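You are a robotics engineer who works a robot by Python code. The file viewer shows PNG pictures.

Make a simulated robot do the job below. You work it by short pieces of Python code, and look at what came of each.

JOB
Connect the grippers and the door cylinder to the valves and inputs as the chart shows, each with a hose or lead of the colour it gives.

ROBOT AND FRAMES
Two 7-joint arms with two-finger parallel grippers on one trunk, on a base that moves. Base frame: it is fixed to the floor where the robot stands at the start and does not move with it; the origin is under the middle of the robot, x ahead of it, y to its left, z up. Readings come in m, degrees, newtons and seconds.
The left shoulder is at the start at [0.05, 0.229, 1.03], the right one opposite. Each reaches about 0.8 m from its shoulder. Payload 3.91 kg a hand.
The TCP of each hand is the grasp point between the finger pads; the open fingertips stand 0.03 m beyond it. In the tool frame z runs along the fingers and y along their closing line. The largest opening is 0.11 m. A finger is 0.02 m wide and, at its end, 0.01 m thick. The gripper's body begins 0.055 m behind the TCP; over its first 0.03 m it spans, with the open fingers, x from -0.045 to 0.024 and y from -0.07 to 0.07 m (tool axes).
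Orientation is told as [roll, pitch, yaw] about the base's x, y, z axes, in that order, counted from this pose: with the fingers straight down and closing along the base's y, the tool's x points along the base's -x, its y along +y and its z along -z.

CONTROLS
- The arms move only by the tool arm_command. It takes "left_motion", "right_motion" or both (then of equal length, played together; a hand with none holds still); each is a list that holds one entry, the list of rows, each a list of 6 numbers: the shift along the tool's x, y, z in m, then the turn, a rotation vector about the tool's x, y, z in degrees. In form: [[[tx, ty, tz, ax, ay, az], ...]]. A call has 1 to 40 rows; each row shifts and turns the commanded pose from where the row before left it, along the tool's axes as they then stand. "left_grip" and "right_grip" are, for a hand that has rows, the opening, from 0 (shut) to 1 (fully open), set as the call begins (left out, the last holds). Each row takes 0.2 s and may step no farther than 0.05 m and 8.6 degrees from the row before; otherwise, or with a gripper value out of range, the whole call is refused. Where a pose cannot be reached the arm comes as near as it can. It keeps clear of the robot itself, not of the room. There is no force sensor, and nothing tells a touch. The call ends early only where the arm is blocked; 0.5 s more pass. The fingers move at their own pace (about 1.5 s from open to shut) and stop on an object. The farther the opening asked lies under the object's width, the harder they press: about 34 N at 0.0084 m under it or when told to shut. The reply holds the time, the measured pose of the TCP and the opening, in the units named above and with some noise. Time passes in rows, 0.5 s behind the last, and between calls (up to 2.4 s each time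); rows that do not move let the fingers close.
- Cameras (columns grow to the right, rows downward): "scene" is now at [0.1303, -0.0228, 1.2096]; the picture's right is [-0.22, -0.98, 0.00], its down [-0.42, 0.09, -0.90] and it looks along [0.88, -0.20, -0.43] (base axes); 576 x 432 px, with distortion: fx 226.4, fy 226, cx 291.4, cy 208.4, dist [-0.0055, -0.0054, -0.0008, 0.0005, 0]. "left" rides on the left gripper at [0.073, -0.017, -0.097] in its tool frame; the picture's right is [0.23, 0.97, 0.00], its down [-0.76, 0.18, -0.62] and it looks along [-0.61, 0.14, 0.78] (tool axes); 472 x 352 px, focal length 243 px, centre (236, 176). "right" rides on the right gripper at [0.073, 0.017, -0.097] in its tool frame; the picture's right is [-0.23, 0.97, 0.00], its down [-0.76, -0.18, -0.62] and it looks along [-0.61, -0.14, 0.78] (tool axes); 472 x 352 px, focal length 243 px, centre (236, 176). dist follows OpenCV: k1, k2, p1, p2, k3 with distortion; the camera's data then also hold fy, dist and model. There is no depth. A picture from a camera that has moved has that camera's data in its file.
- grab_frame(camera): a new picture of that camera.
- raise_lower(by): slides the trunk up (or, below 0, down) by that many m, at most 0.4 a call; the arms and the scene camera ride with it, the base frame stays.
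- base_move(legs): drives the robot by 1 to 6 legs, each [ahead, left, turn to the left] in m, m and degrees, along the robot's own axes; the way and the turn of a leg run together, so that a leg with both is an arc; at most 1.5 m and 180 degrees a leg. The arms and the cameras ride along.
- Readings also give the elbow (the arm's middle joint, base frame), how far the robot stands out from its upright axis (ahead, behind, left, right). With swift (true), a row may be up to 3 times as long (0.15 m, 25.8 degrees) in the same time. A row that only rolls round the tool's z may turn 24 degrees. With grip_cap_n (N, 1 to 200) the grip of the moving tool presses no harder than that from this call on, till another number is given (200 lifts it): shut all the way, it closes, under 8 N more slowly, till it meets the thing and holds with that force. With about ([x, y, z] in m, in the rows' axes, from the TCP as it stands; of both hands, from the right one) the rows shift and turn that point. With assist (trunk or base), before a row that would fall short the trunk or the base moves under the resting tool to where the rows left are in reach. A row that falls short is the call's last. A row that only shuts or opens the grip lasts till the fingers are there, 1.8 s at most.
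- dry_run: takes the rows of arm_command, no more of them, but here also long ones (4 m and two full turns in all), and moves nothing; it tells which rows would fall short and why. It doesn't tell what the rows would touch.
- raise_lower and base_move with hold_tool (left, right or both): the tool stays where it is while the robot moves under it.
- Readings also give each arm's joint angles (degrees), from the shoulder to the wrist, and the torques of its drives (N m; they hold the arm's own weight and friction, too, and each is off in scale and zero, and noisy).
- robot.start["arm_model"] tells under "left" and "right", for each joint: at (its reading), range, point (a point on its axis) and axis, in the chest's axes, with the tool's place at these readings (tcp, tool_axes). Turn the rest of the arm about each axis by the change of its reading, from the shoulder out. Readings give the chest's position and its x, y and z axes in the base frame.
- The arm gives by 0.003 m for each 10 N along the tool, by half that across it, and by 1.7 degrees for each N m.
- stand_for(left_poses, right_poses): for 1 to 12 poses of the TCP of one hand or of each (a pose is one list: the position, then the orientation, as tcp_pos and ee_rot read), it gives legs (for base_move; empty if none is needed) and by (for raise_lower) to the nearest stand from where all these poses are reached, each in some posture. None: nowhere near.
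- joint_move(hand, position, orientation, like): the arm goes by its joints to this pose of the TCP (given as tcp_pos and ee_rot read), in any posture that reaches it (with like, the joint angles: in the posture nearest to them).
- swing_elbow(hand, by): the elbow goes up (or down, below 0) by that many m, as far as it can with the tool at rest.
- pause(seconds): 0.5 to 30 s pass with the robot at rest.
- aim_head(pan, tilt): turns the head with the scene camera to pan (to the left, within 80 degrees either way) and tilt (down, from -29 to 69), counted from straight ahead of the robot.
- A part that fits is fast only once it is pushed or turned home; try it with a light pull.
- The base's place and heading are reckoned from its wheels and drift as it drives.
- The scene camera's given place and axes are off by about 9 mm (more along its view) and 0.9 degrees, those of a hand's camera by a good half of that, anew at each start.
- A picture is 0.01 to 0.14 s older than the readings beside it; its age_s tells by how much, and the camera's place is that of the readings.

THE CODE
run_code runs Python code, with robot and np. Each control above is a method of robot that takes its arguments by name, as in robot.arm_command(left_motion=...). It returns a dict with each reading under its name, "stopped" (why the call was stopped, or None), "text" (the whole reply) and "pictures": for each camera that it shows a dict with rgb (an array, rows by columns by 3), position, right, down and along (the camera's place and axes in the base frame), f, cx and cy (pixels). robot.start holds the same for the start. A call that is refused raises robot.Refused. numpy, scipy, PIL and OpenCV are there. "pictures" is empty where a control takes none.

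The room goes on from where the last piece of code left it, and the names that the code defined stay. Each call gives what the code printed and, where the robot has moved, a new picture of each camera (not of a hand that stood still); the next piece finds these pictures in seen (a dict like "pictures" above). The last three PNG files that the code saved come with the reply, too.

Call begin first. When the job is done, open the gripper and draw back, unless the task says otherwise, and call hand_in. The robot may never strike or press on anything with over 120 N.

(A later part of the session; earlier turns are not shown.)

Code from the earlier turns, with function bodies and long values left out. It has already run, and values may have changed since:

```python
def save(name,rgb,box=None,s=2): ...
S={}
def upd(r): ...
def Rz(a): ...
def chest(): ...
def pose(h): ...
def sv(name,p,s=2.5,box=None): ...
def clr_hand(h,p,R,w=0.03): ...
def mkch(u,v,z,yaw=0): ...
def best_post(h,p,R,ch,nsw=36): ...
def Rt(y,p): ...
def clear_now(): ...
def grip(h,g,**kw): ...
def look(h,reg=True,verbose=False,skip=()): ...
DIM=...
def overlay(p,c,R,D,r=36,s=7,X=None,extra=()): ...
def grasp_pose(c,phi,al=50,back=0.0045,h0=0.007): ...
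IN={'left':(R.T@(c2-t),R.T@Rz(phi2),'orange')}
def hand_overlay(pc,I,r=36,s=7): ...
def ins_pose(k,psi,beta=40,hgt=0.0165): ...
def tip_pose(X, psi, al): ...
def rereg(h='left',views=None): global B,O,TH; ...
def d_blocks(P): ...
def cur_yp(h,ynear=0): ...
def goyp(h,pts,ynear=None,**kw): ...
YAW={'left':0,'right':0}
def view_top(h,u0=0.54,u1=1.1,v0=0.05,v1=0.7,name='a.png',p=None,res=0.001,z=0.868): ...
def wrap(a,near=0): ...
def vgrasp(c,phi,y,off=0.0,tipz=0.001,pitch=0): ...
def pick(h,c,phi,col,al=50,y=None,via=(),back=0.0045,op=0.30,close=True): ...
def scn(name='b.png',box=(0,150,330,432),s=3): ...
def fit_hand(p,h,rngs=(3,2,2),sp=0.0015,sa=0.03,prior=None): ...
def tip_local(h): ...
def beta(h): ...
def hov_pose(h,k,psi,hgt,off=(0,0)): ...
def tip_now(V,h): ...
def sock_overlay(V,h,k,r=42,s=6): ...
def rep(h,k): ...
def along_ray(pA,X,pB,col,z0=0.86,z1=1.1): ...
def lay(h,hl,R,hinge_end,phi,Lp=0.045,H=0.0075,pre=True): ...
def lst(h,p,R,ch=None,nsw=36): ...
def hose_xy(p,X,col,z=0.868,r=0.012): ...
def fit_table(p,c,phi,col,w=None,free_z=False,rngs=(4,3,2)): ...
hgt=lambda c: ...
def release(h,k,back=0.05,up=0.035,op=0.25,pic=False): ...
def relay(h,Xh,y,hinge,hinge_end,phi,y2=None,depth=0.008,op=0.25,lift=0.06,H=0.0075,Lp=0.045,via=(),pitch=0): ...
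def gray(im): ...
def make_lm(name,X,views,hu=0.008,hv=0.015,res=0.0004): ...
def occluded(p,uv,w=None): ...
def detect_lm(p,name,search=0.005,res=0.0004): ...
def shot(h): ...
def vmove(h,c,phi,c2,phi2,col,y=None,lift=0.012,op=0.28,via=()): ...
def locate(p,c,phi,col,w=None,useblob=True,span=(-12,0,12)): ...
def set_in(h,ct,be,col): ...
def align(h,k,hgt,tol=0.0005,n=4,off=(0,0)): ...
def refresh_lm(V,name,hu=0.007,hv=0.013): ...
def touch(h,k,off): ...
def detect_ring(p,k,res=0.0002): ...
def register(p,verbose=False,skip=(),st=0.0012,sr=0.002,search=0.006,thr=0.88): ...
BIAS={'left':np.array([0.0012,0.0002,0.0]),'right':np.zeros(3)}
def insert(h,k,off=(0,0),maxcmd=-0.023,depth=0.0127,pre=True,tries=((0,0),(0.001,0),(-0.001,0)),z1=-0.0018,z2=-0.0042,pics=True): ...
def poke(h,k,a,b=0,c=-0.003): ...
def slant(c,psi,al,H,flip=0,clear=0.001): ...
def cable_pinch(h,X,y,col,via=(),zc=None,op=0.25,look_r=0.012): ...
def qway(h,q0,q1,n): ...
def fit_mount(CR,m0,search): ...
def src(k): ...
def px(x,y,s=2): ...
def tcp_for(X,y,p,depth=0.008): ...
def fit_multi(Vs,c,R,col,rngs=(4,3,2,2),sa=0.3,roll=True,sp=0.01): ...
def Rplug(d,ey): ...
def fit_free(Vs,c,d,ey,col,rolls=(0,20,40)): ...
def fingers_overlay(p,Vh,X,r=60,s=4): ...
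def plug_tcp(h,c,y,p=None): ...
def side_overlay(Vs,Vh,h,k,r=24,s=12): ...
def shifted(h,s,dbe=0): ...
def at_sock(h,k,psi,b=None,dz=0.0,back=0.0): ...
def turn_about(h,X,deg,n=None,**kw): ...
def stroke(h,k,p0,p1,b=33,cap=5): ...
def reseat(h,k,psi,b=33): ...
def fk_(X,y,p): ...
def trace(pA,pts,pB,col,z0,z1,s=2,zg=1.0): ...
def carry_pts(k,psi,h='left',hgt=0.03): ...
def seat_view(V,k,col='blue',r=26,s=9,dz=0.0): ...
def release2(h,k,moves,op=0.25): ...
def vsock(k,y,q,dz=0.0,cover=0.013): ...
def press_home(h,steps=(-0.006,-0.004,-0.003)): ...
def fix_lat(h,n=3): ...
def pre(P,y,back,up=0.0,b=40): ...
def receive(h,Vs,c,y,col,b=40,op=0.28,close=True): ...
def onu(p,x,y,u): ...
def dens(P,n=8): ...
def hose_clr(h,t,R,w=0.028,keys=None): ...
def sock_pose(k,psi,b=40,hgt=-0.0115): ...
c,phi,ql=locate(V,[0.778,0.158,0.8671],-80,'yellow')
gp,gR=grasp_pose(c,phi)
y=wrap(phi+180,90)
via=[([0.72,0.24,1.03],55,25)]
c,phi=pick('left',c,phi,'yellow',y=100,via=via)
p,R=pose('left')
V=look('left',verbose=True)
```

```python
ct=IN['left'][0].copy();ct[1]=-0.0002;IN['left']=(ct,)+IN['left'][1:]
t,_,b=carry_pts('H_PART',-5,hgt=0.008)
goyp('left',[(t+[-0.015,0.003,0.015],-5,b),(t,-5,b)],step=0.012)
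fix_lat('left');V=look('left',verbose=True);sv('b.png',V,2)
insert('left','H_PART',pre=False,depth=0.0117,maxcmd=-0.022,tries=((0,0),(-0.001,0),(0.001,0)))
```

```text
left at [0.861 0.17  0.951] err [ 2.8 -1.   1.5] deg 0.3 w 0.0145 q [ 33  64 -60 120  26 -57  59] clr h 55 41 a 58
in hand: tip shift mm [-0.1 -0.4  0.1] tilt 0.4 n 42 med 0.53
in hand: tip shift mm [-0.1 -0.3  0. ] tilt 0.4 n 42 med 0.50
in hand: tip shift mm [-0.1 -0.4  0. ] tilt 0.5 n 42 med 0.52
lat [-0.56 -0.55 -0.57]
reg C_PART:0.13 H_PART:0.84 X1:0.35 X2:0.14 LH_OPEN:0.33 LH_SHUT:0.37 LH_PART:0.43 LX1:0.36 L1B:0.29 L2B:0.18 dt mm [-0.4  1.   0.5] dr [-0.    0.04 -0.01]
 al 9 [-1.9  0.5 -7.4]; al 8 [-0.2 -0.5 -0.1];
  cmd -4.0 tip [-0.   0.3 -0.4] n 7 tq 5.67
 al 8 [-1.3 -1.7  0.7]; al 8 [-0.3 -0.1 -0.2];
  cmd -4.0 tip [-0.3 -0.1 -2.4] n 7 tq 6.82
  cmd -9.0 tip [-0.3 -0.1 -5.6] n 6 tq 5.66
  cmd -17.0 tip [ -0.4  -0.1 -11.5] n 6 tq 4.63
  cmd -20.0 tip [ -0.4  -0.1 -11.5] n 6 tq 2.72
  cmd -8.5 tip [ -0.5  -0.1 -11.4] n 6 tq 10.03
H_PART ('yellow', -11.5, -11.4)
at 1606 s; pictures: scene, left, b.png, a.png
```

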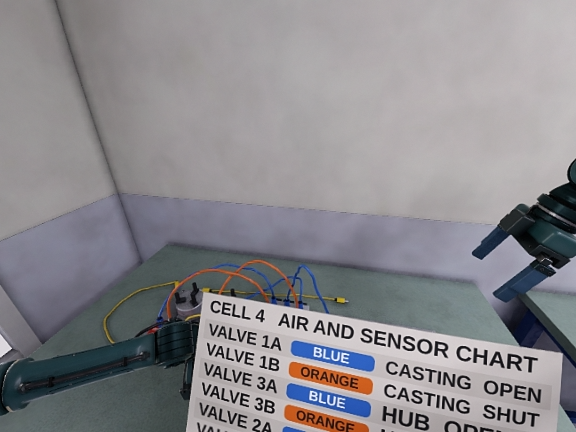

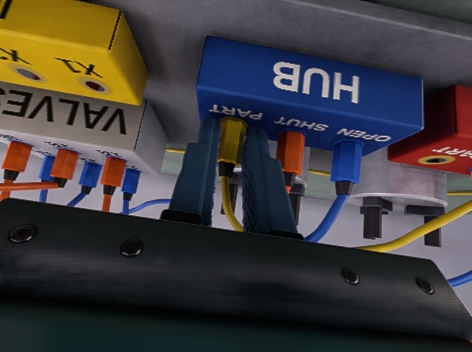

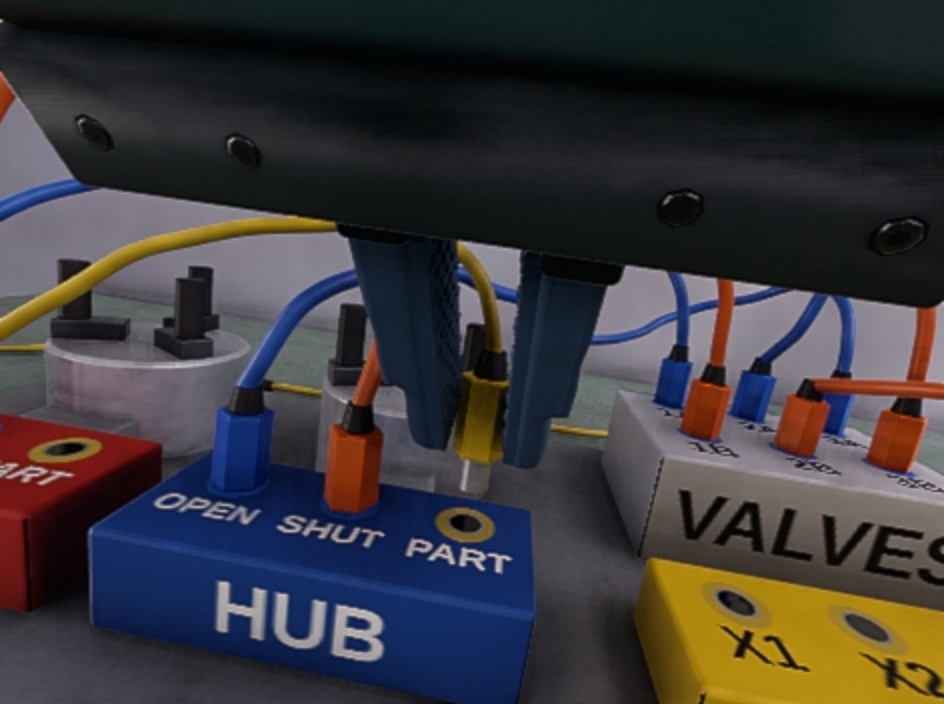

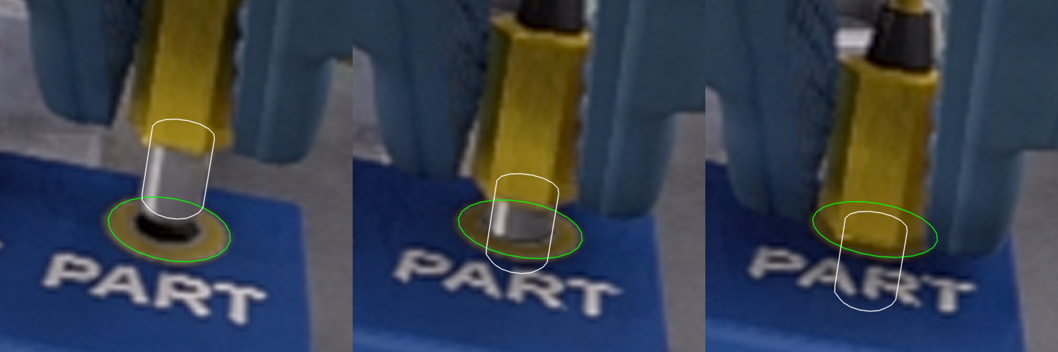

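```python
V=release2('left','H_PART',[(0.03,0,0.003,0,0),(0.075,0.015,0.012,-3,3)],op=0.26)
save('c.png',np.hstack([seat_view(V,k,'yellow',r=34,s=6) for k in('H_PART','H_SHUT','H_OPEN')]),None,1);sv('b.png',V,2)
```

```text
left: hand-chart 70 hand-blocks 58 arm 73 self 155 el [0.5  0.43 1.2 ] | right: hand-chart 114 hand-blocks 285 arm 175 self 164 el [ 0.63 -0.56  1.37] |
at 1608 s; pictures: scene, left, c.png, b.png
```

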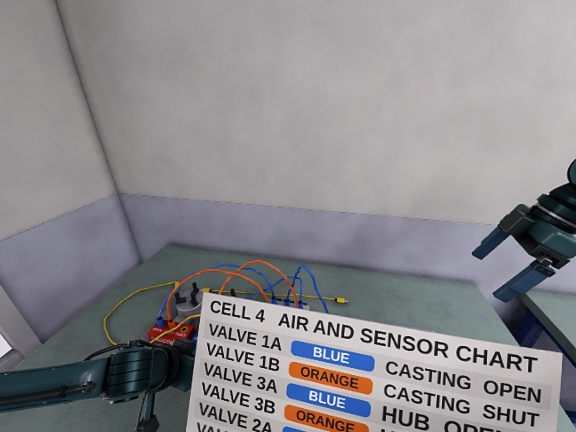

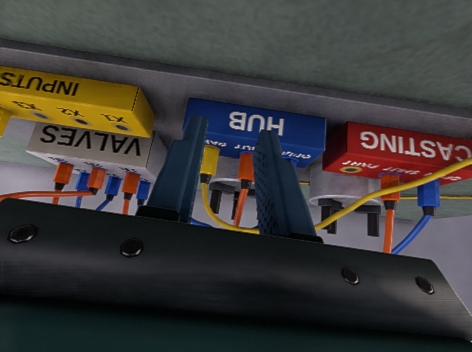

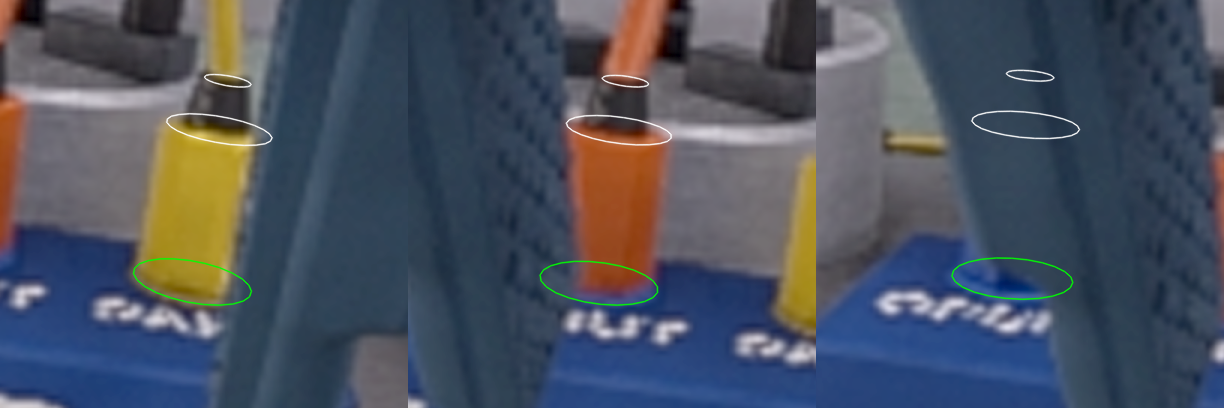

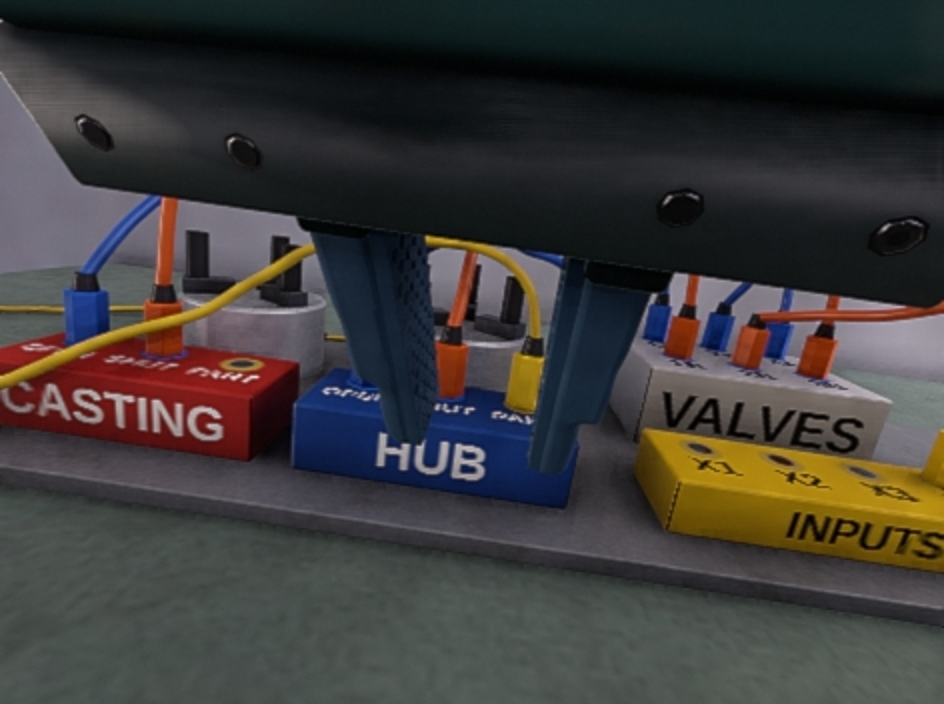

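```python
goyp('left',[([0.765,0.215,1.02],-12,-28),([0.72,0.42,1.08],-30,0)],step=0.025)
grip('left',0.6)
V=view_top('left',0.56,1.08,0.1,0.68);sv('b.png',V,2)
```

```text
left at [0.721 0.419 1.082] err [ 1.  -0.5  2.2] deg 0.4 w 0.0287 q [ 36 104 -45 107  99 -78 -24] clr h 63 81 a 82
at 1612 s; pictures: scene, left, a.png, b.png
```

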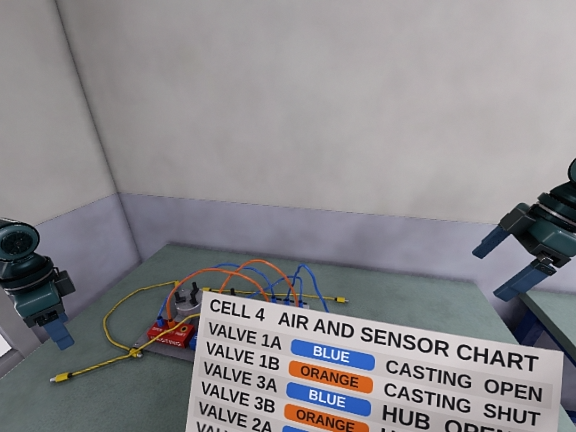

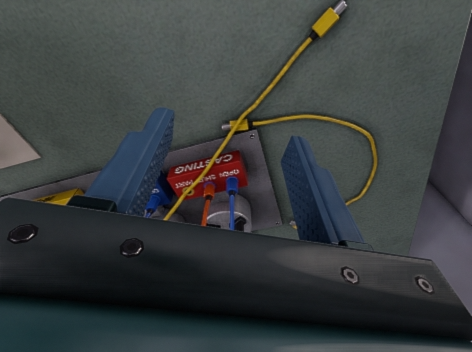

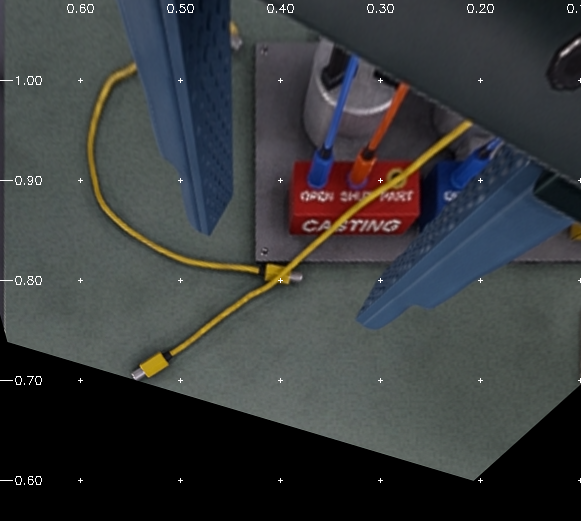

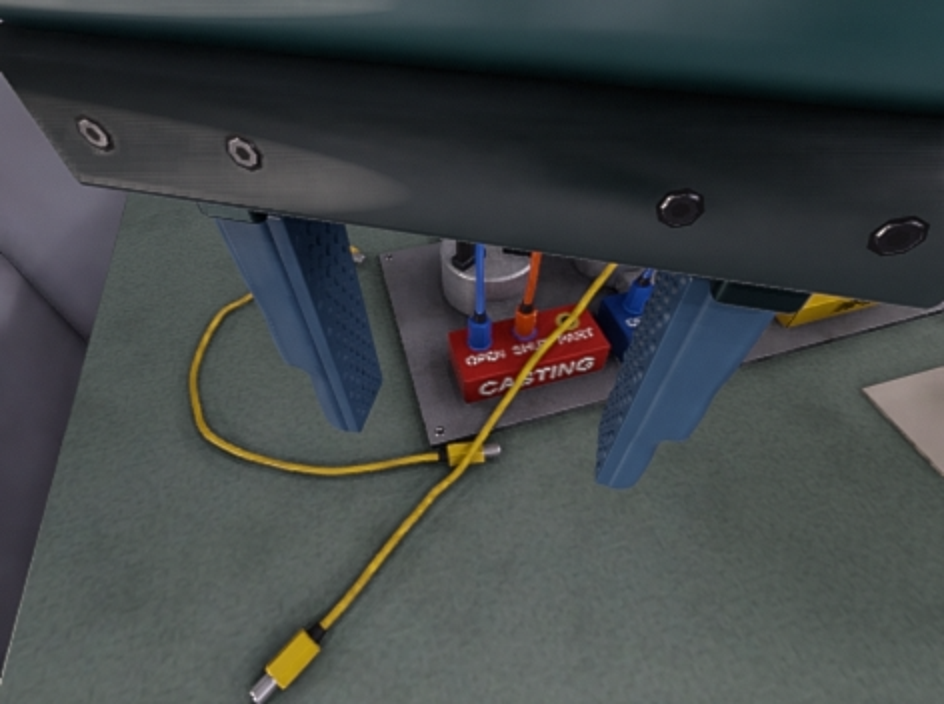

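```python
c,phi,ql=locate(V,[0.716,0.527,0.8671],121,'yellow');print(c,phi,ql)
gp,gR=grasp_pose(c,phi);y=wrap(phi+180,-60);print(np.round(clr_hand('left',gp,gR),3),hose_clr('left',gp,gR,0.05),hose_clr('left',gp+[0,0,0.035],gR,0.05))
via=[([0.72,0.50,1.02],-50,20)]
goyp('left',via+[(gp+[0,0,0.035],y,50),(gp,y,50)],test=True)
c,phi=pick('left',c,phi,'yellow',y=-60,via=via);print(beta('left'),IN['left'][0])
```

```text
[0.7158 0.5268 0.8671] 121.79624923357771 (74, 0.26)
[0.29  0.017] {'F': (341, 'wr'), 'C': (362, 'wr'), 'D': (160, 'wr'), 'E': (54, 'wr'), 'B': (134, 'wr'), 'A': (62, 'wr')} {'F': (348, 'wr'), 'C': (365, 'wr'), 'D': (167, 'wr'), 'E': (67, 'wr'), 'B': (151, 'wr'), 'A': (85, 'wr')}
check: rows 12 hand-chart 263 hand-blocks 17 arm 76 self 188 ikerr 0.0 qend [ 29.  64. -54.  75.  34. -99. -46.]
every row is in reach
view1 [0.7163 0.5276 0.8671] 122.7 (89, 0.19)
view2 [0.716  0.5276 0.8671] 122.3 (111, 0.15)
view3 err mm [-0.3 -0.1 -1.5] (118, 0.16)
view4 err mm [-0.2 -0.   0.2] (116, 0.15)
width 0.0148
in hand: tip shift mm [ 1.5 -0.3 -1.1] tilt 4.0 n 42 med 0.44
39.99597238496646 [-0.0023  0.      0.0279]
at 1618 s; pictures: scene, left, a.png
```

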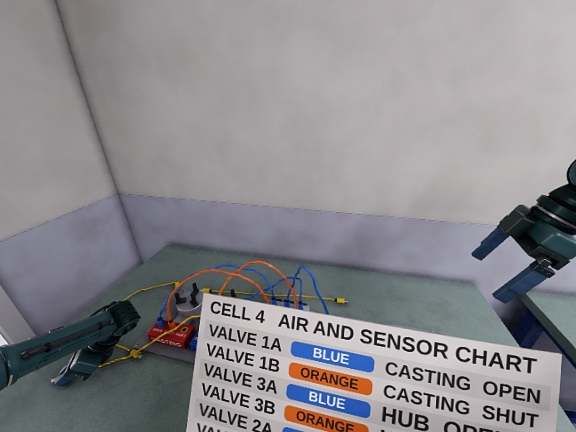

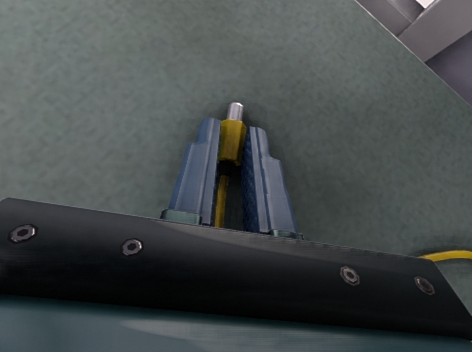

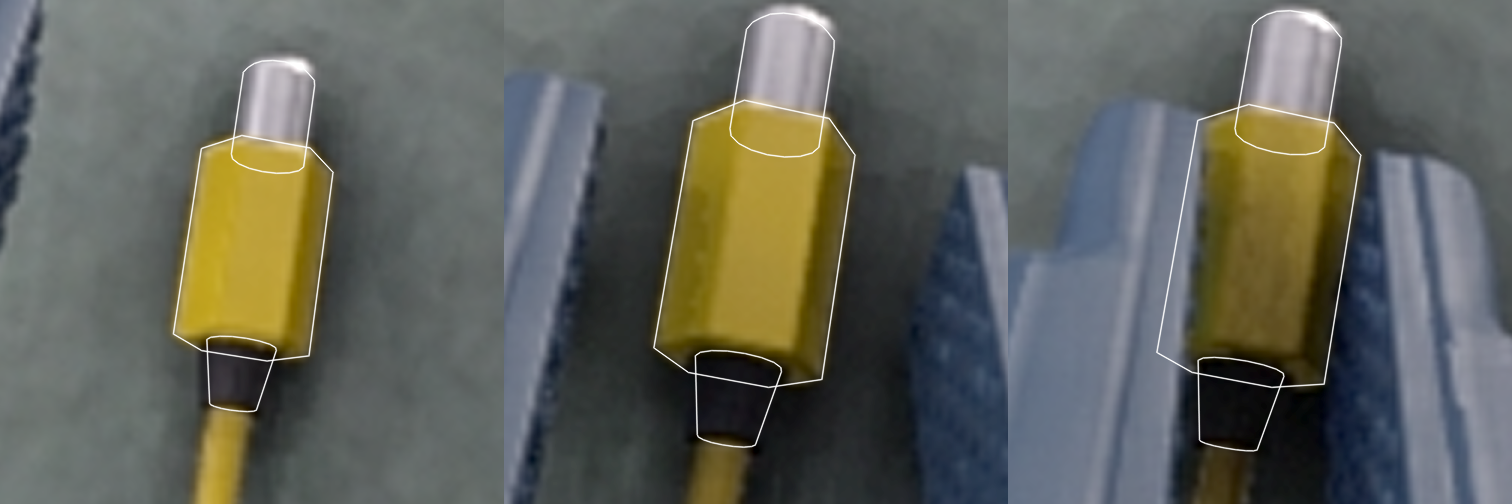

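```python
p,R=pose('left');b=-beta('left')
W=[(p+[0.01,-0.02,0.05],-57,48),([0.77,0.41,1.03],-48,15),([0.81,0.30,1.16],-38,-22),([0.88,0.17,1.22],-35,b),([0.895,0.085,1.19],-50,b),([0.868,0.06,1.09],-58,b),([0.86,0.045,0.99],-58,b)]
def hcheck(h,W,w=0.02):
    p,_=pose(h);y,q=cur_yp(h,YAW[h])
    for p1,y1,q1 in W:
        m={}
        for s in np.linspace(0.1,1,10):
            t=p+s*(np.array(p1)-p);R=Rt(y+s*(y1-y),q+s*(q1-q))
            for k,v in hose_clr(h,t,R,w).items():
                if v[0]<25 and v[0]<m.get(k,(99,))[0]: m[k]=v
        print(np.round(p1,3),m);p,y,q=np.array(p1,float),y1,q1
hcheck('left',W);goyp('left',W,test=True)
```

```text
[0.736 0.49  0.936] {}
[0.77 0.41 1.03] {}
[0.81 0.3  1.16] {}
[0.88 0.17 1.22] {}
[0.895 0.085 1.19 ] {}
[0.868 0.06  1.09 ] {}
[0.86  0.045 0.99 ] {}
check: rows 31 hand-chart 31 hand-blocks 41 arm 50 self 156 ikerr 0.0 qend [ 30.  47. -41. 112.  65. -62. -15.]
every row is in reach
at 1618 s; pictures: scene
```

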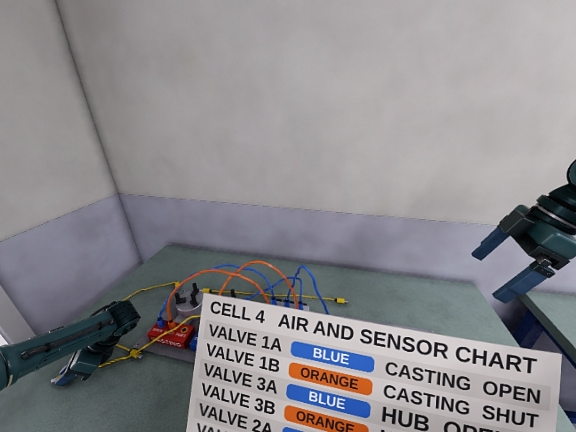

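```python
goyp('right',[([1.0,-0.30,1.22],100,-30)])
goyp('left',W[:4],step=0.015,ang=4)
scn('a.png',(100,130,380,330),3);V=look('left');sv('b.png',V,2);VR=look('right');sv('c.png',VR,2)
```

```text
right at [ 1.002 -0.3    1.218] err [ 2.  -0.4 -2.2] deg 0.5 w 0.11 q [ 108   27 -108   44  138  -91  -84] clr h 130 198 a 114
left at [0.884 0.169 1.22 ] err [ 4.4 -0.7  0.5] deg 0.3 w 0.0148 q [ 53  61 -26 115  80 -85   7] clr h 88 41 a 101
at 1627 s; pictures: scene, right, left, a.png, b.png, c.png
```

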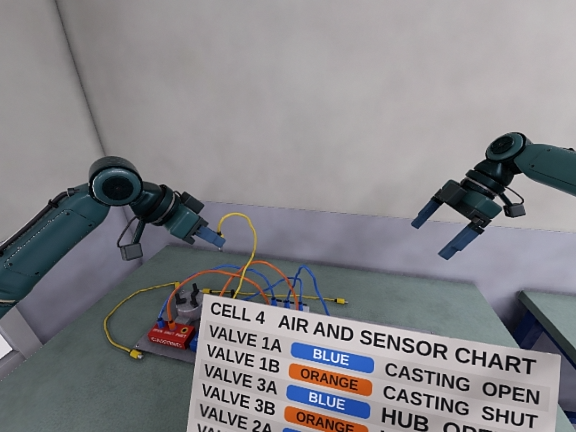

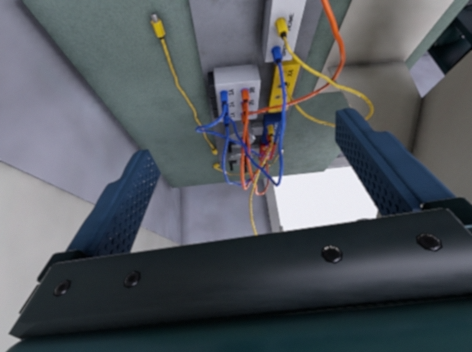

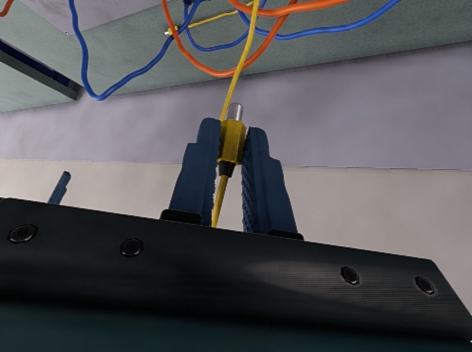

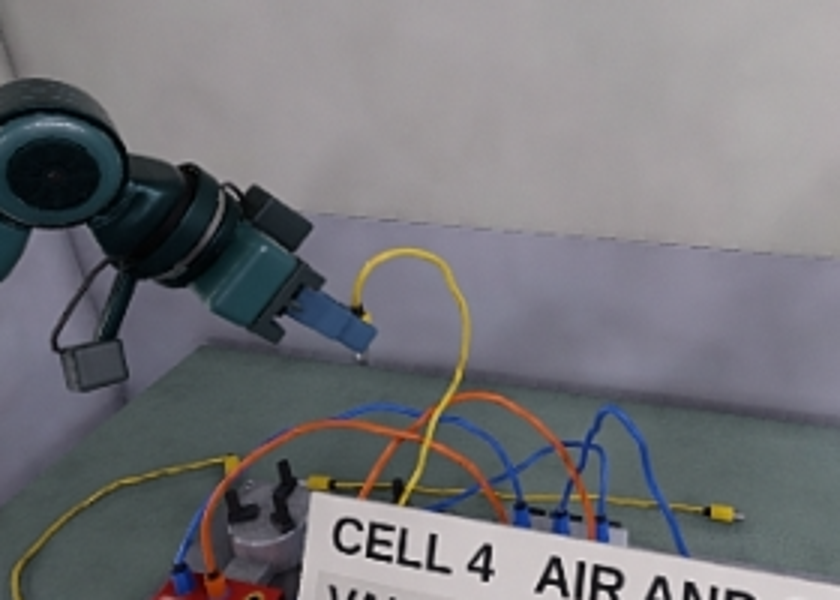

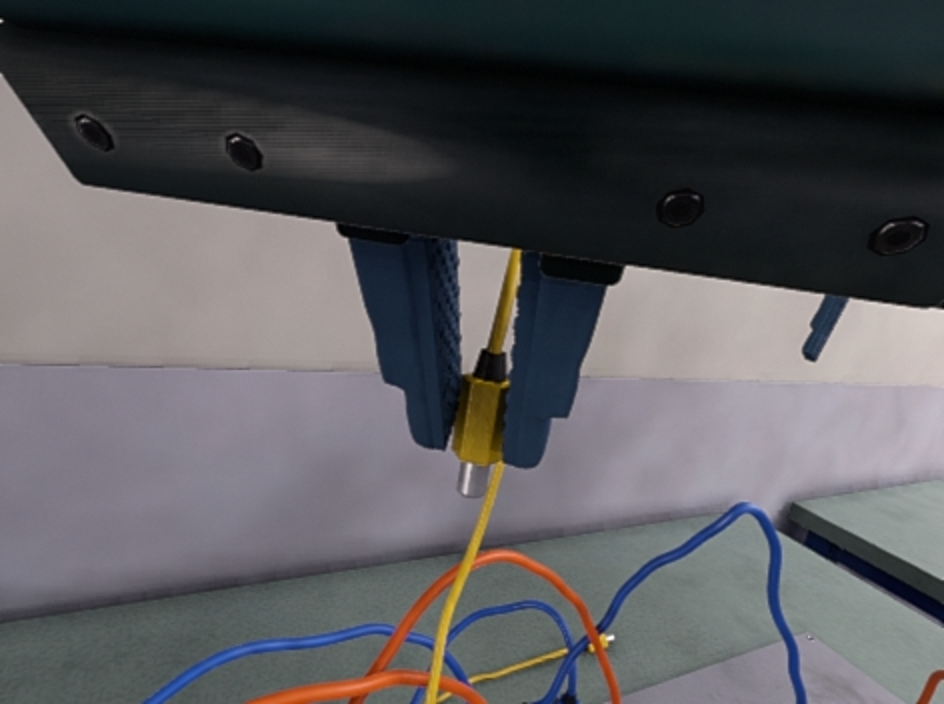

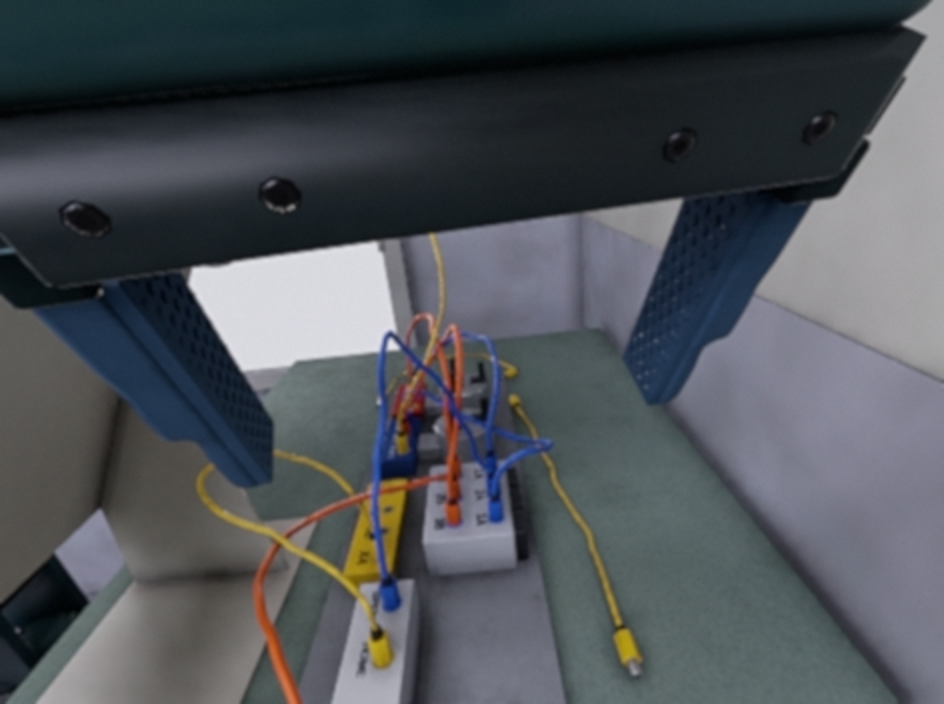

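```python
fix_lat('left')
goyp('left',W[4:],step=0.012,ang=4)
V=look('left',verbose=True);sv('b.png',V,2);VR=look('right');sv('c.png',VR,4,(90,130,290,330))
```

```text
in hand: tip shift mm [ 1.2 -0.3 -1. ] tilt 3.3 n 44 med 0.43
in hand: tip shift mm [ 1.1 -0.3 -0.9] tilt 3.2 n 44 med 0.41
in hand: tip shift mm [ 1.1 -0.3 -0.8] tilt 3.3 n 44 med 0.41
lat [-0.29 -0.27 -0.27]
left at [0.859 0.047 0.988] err [-1.5  2.  -1.5] deg 0.4 w 0.0148 q [ 31  48 -43 113  65 -61 -13] clr h 31 80 a 50
reg X2:0.21 X3:0.11 LX3:0.25 LX4:0.19 L1B:0.25 L2B:0.08 LD_OPEN:0.25 LD_HOME:0.04 dt mm [0.3 0.8 0.2] dr [-0.06  0.   -0.05]
at 1632 s; pictures: scene, left, b.png, c.png
```

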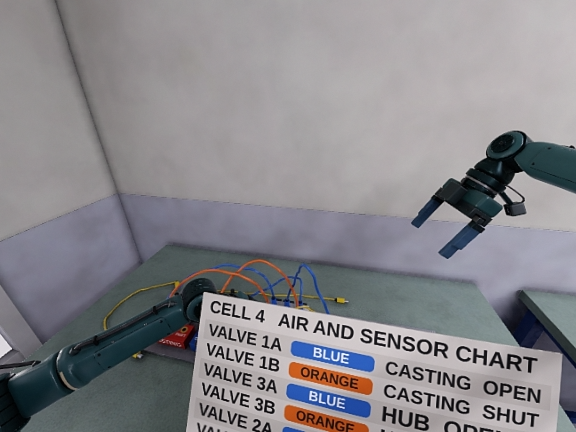

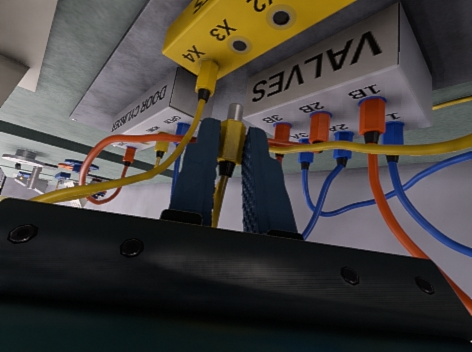

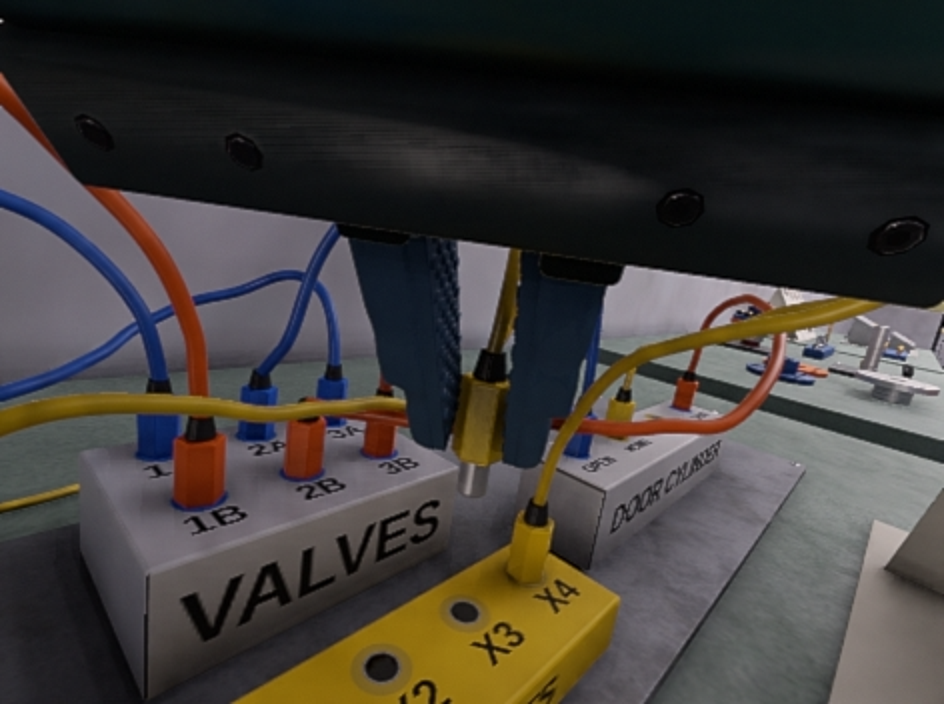

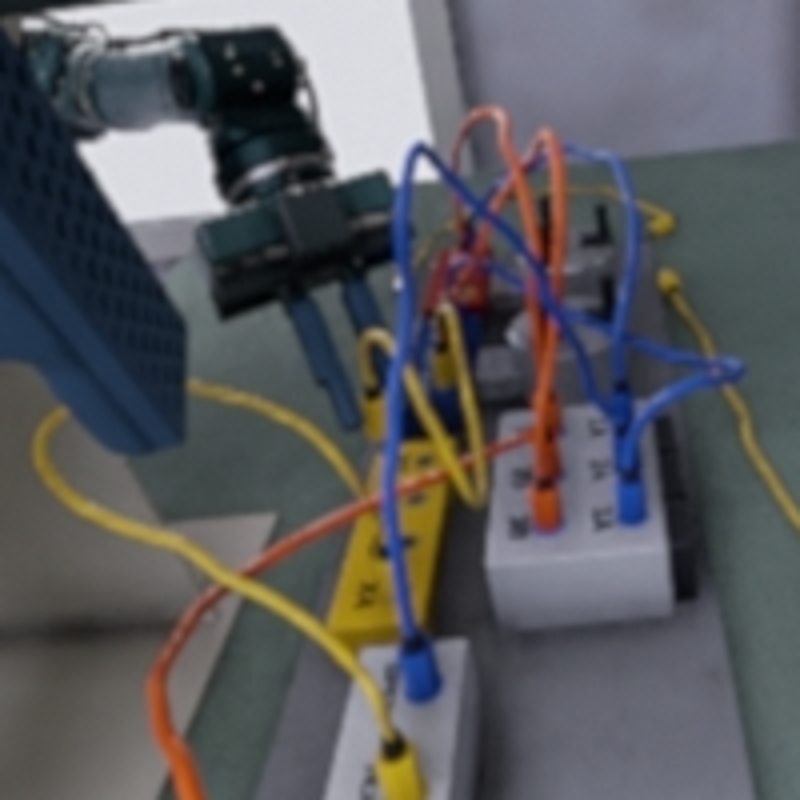

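```python
t,_,b=carry_pts('X3',-56,hgt=0.010)
goyp('left',[(t+[-0.003,0.005,0.012],-56,b),(t,-56,b)],step=0.012)
V=look('left',verbose=True);sv('b.png',V,2)
insert('left','X3',pre=False,depth=0.0117,maxcmd=-0.022,off=tuple((Rz(-56)@[-0.0005,0,0])[:2]),tries=((0,0),(-0.001,0),(0.001,0)))
```

```text
left at [0.863 0.032 0.944] err [ 0.  -1.5 -1.1] deg 0.2 w 0.0148 q [ 28  44 -46 108  59 -56 -13] clr h 26 43 a 66
reg X1:0.07 X2:0.18 X3:0.14 LX2:0.07 LX3:0.20 LX4:0.09 L1B:0.74 L2B:0.47 dt mm [0.4 1.  0.1] dr [-0.08 -0.01 -0.05]
 al 7 [-0.5  0.8 -6.6]; al 8 [-0.2  0.1  0. ];
  cmd -4.0 tip [-0.4  0.  -2.3] n 7 tq 8.74
  cmd -9.0 tip [-0.6  0.1 -5.3] n 4 tq 7.26
  cmd -17.0 tip [  0.2  -0.3 -11.7] n 2 tq 6.7
  cmd -20.0 tip [  0.1  -0.3 -12. ] n 2 tq 4.39
  cmd -9.0 tip [ -0.2  -0.1 -11.8] n 2 tq 11.41
X3 ('yellow', -12.0, -11.8)
at 1638 s; pictures: scene, left, b.png, a.png
```

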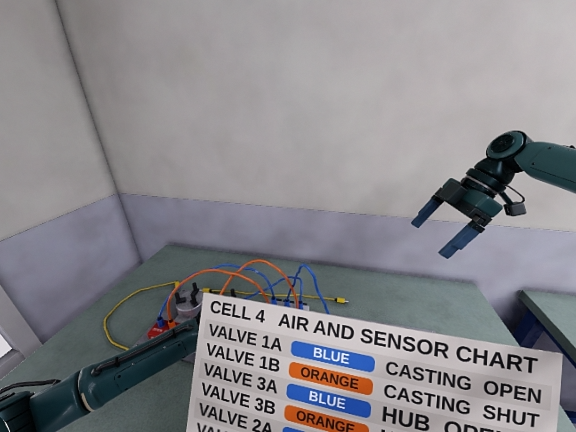

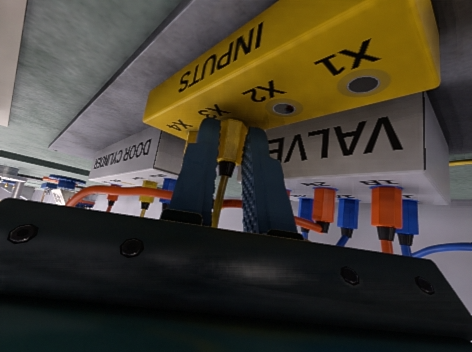

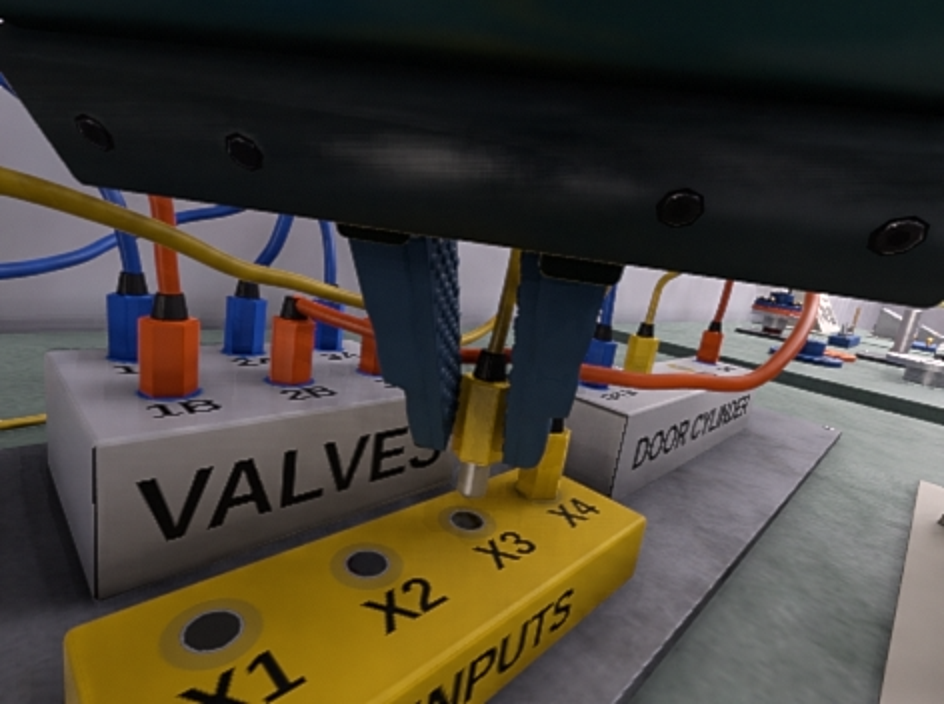

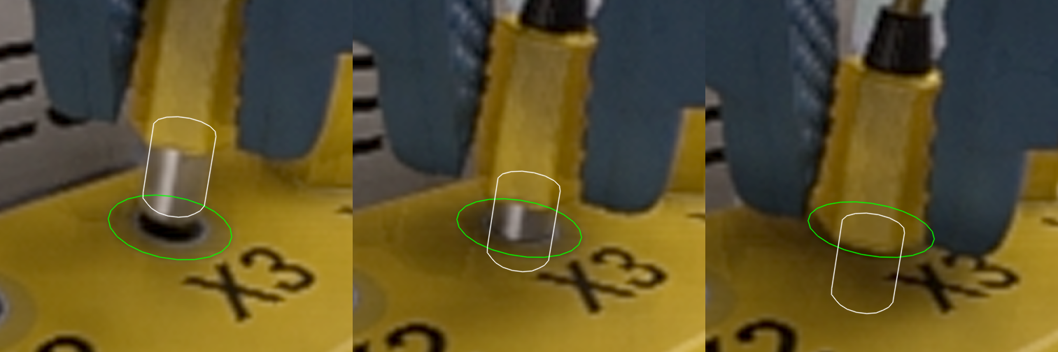

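```python
VR=look('right');sv('c.png',VR,4,(90,130,290,330))
V=release2('left','X3',[(0.03,0,0.006,0,0),(0.065,0,0.02,3,2)],op=0.26)
save('a.png',np.hstack([seat_view(V,k,'yellow',r=34,s=6) for k in('X3','X4')]),None,1)
VR=look('right');sv('b.png',VR,4,(90,130,290,330))
```

```text
left: hand-chart 40 hand-blocks 41 arm 76 self 173 el [0.53 0.38 1.11] | right: hand-chart 177 hand-blocks 198 arm 114 self 111 el [ 0.72 -0.45  1.36] |
at 1641 s; pictures: scene, left, c.png, a.png, b.png
```

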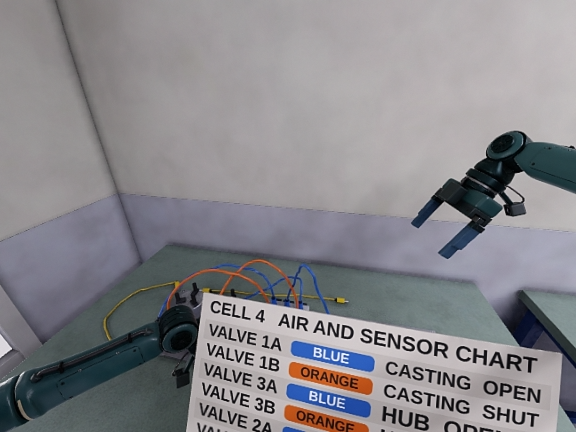

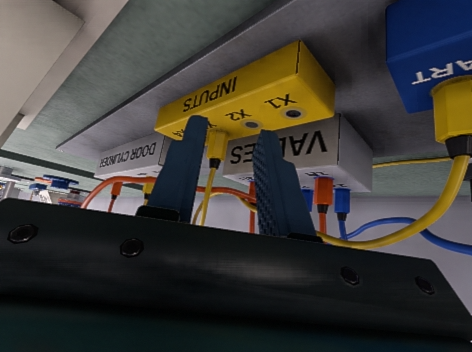

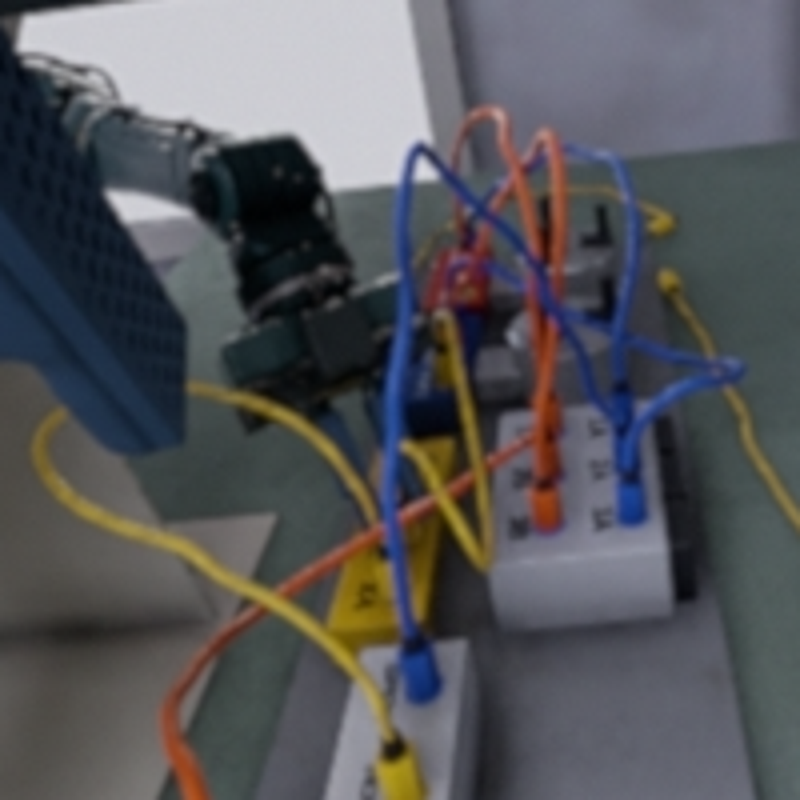

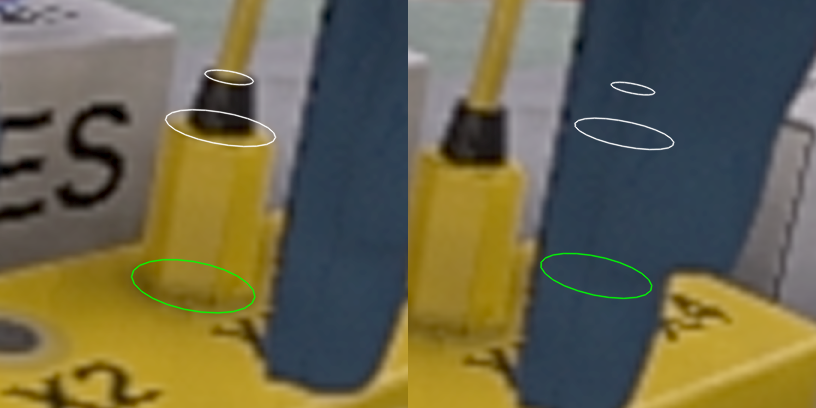

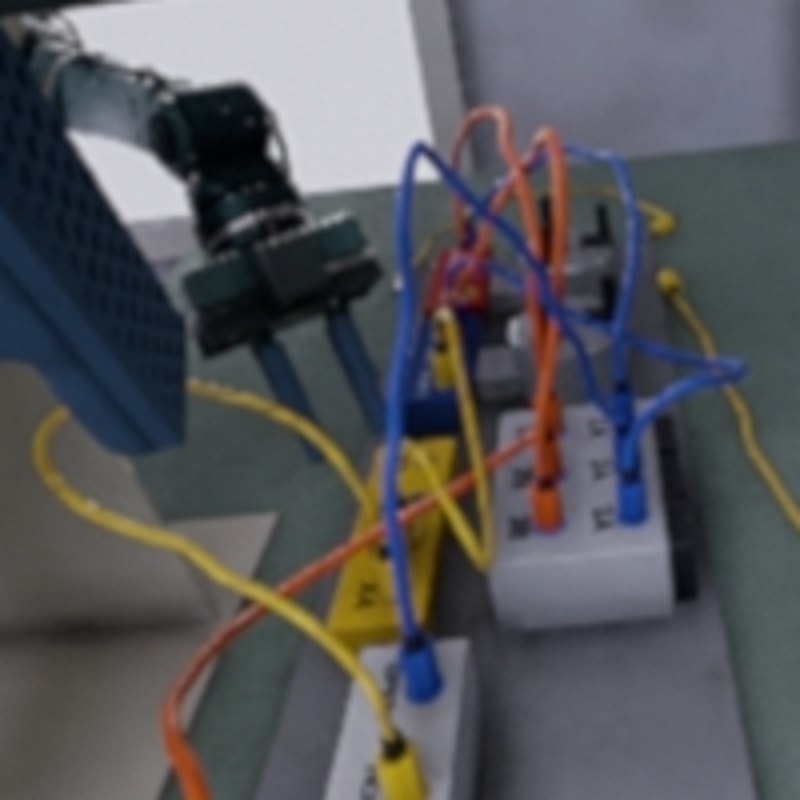

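```python
goyp('left',[([0.80,0.14,1.02],-48,-32),([0.78,0.28,1.12],-35,-20),([0.80,0.42,1.33],-30,-12)],step=0.03)
VR=look('right');cI,phI,ql=locate(VR,[1.10,-0.125,0.8671],-80,'yellow');print(cI,phI,ql)
for ch in (mkch(0.401,-0.10,1.28,0),mkch(0.401,-0.10,1.2,0),mkch(0.401,-0.10,1.12,0),mkch(0.403,-0.22,1.16,7),mkch(0.403,-0.28,1.16,7)):
    s=str(ch[0])
    for y in (45,55,65):
        t,R=slant(cI,y,43,0.0075,clear=0.002);b=best_post('right',t,R,ch)
        s+=' y%d: '%y+('none' if b is None else 'd%.0f m%.0f'%(b[1]*1e3,b[3]))
    print(s)
for y in (45,55,65,75):
    t,R=slant(cI,y,43,0.0075,clear=0.002);print(y,np.round(clr_hand('right',t,R),3),hose_clr('right',t,R,0.06,'FC'))
```

```text
left at [0.797 0.42  1.329] err [-3.1 -0.1 -0.6] deg 0.1 w 0.0288 q [ 136   75 -100   76  100 -115  -26] clr h 42 67 a 72
[ 1.1003 -0.1233  0.8671] -85.08438344170953 (40, 0.25)
[ 0.401 -0.1    1.28 ] y45: none y55: none y65: none
[ 0.401 -0.1    1.2  ] y45: d-29 m33 y55: d-45 m28 y65: none
[ 0.401 -0.1    1.12 ] y45: d-16 m37 y55: d-24 m35 y65: d-41 m26
[ 0.403 -0.22   1.16 ] y45: d44 m30 y55: d39 m28 y65: d18 m22
[ 0.403 -0.28   1.16 ] y45: d44 m15 y55: none y65: none
45 [0.194 0.02 ] {'F': (67, 'wr'), 'C': (87, 'body')}
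55 [0.212 0.02 ] {'F': (79, 'cam'), 'C': (102, 'body')}
65 [0.233 0.02 ] {'F': (94, 'cam'), 'C': (115, 'body')}
75 [0.251 0.02 ] {'F': (115, 'cam'), 'C': (124, 'body')}
at 1645 s; pictures: scene, left
```

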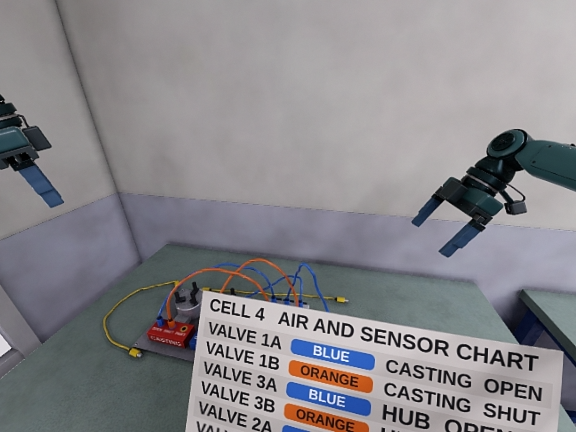

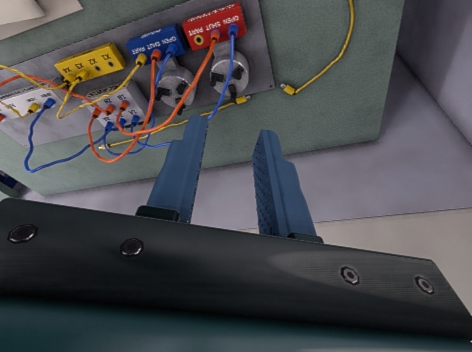

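```python
goyp('right',[([0.86,-0.45,1.27],50,-25)],grip=0.55)
c0,C=chest();yaw0=np.degrees(np.arctan2(C[1,0],C[0,0]));print(c0,yaw0)
r=upd(robot.base_move(legs=[[0.003,-0.22-c0[1],0],[0,0,7.2-yaw0]]));print(r['stopped'],chest()[0])
r=upd(robot.raise_lower(by=1.15-chest()[0][2]));print(r['stopped'],chest()[0]);clear_now()
BIAS['left']=np.zeros(3);BIAS['right']=np.zeros(3)
VL=rereg('left');VL=look('left',verbose=True)
YAW['left']=cur_yp('left',-25)[0];YAW['right']=cur_yp('right',55)[0]
```

```text
right at [ 0.859 -0.451  1.271] err [-1.  -1.2  1.3] deg 0.5 w 0.0604 q [ 141   70 -121   97  118  -82  -24] clr h 113 220 a 140
[ 0.4005 -0.1006  1.2717] 0.09460095984328233
None [ 0.4031 -0.2192  1.2708]
None [ 0.4036 -0.2208  1.1499]
left: hand-chart 188 hand-blocks 303 arm 169 self 203 el [0.46 0.31 1.22] | right: hand-chart 178 hand-blocks 264 arm 154 self 197 el [ 0.6  -0.71  1.24] | 
reg C_PART:0.04 X1:0.10 X2:0.04 LC_OPEN:0.08 LC_SHUT:0.15 LC_PART:0.07 LH_OPEN:0.11 LH_SHUT:0.17 LH_PART:0.24 LX1:0.05 LX2:0.07 LX3:0.05 LX4:0.05 LD_HOME:0.16 dt mm [ 2.5 -1.3  0.5] dr [ 0.1   0.3  -0.01]
dyaw 0.00 O [0.0035 0.0019 0.0001] chest [ 0.4062 -0.2221  1.1502]
reg C_PART:0.07 X1:0.11 X2:0.04 LC_OPEN:0.06 LC_SHUT:0.13 LC_PART:0.07 LH_OPEN:0.11 LH_SHUT:0.16 LH_PART:0.24 LX1:0.07 LX2:0.08 LX3:0.07 LX4:0.10 LD_HOME:0.22 dt mm [-1.2  0.1 -0.5] dr [0.02 0.08 0.02]
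at 1652 s; pictures: scene, right, left
```

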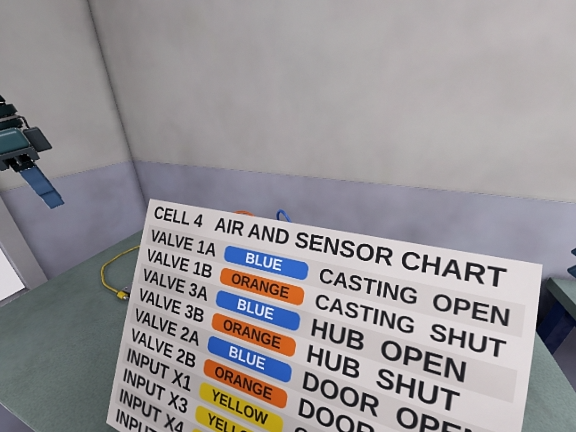

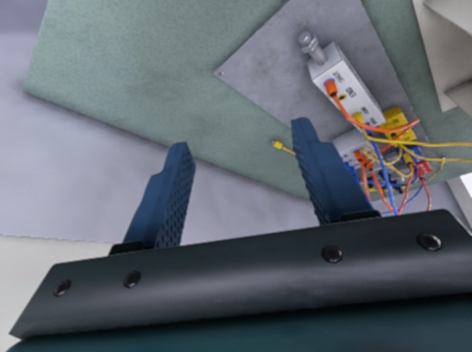

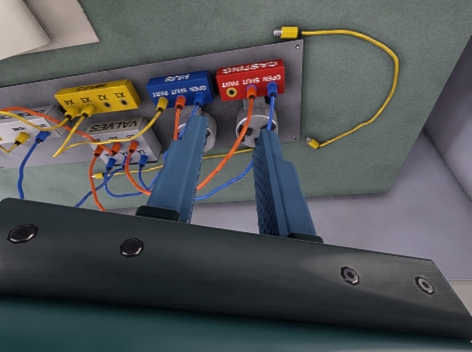

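```python
gp,gR=slant(cI,60,45,0.0075,clear=0.002);print(gp,clr_hand('right',gp,gR),best_post('right',gp,gR,chest())[1:5])
W=[([1.05,-0.36,1.07],60,-45),([1.085,-0.22,0.97],60,-45),(gp+[-0.003,-0.01,0.035],60,-45)]
hcheck('right',W,0.06);goyp('right',W+[(gp,60,-45)],test=True)
goyp('right',W,step=0.025)
V=look('right',verbose=True);sv('b.png',V,2);clear_now()
c,phi,ql=locate(V,cI,-85,'yellow',S['right_gripper_width']);print(c,phi,ql)
save('a.png',overlay(V,c,Rz(phi),DIM['lead'],42,6),None,1)
```

```text
[ 1.0937 -0.1347  0.8899] (np.float64(0.21956997451992788), np.float64(0.019597474683058305)) (np.float64(0.04558436676553612), np.float64(0.06072041386159052), np.float64(30.15096452820984), array([ 78.4442,   7.151 , -93.2813,  38.9237, 110.1613, -37.4016, -33.9252]))
[ 1.05 -0.36  1.07] {}
[ 1.085 -0.22   0.97 ] {}
[ 1.091 -0.145  0.925] {}
check: rows 19 hand-chart 179 hand-blocks 20 arm 42 self 59 ikerr 0.0 qend [  84.    6. -112.   39.  132.  -32.  -40.]
every row is in reach
right at [ 1.089 -0.142  0.924] err [-1.7  2.9 -1.2] deg 0.4 w 0.0604 q [  89   10 -112   46  129  -33  -34] clr h 179 51 a 55
left: hand-chart 187 hand-blocks 301 arm 166 self 201 el [0.46 0.31 1.22] | right: hand-chart 216 hand-blocks 50 arm 52 self 68 el [ 0.79 -0.43  1.14] | 
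[ 1.1047 -0.1188  0.8671] -88.71000324805325 (56, 0.24)
at 1657 s; pictures: scene, right, b.png, a.png
```

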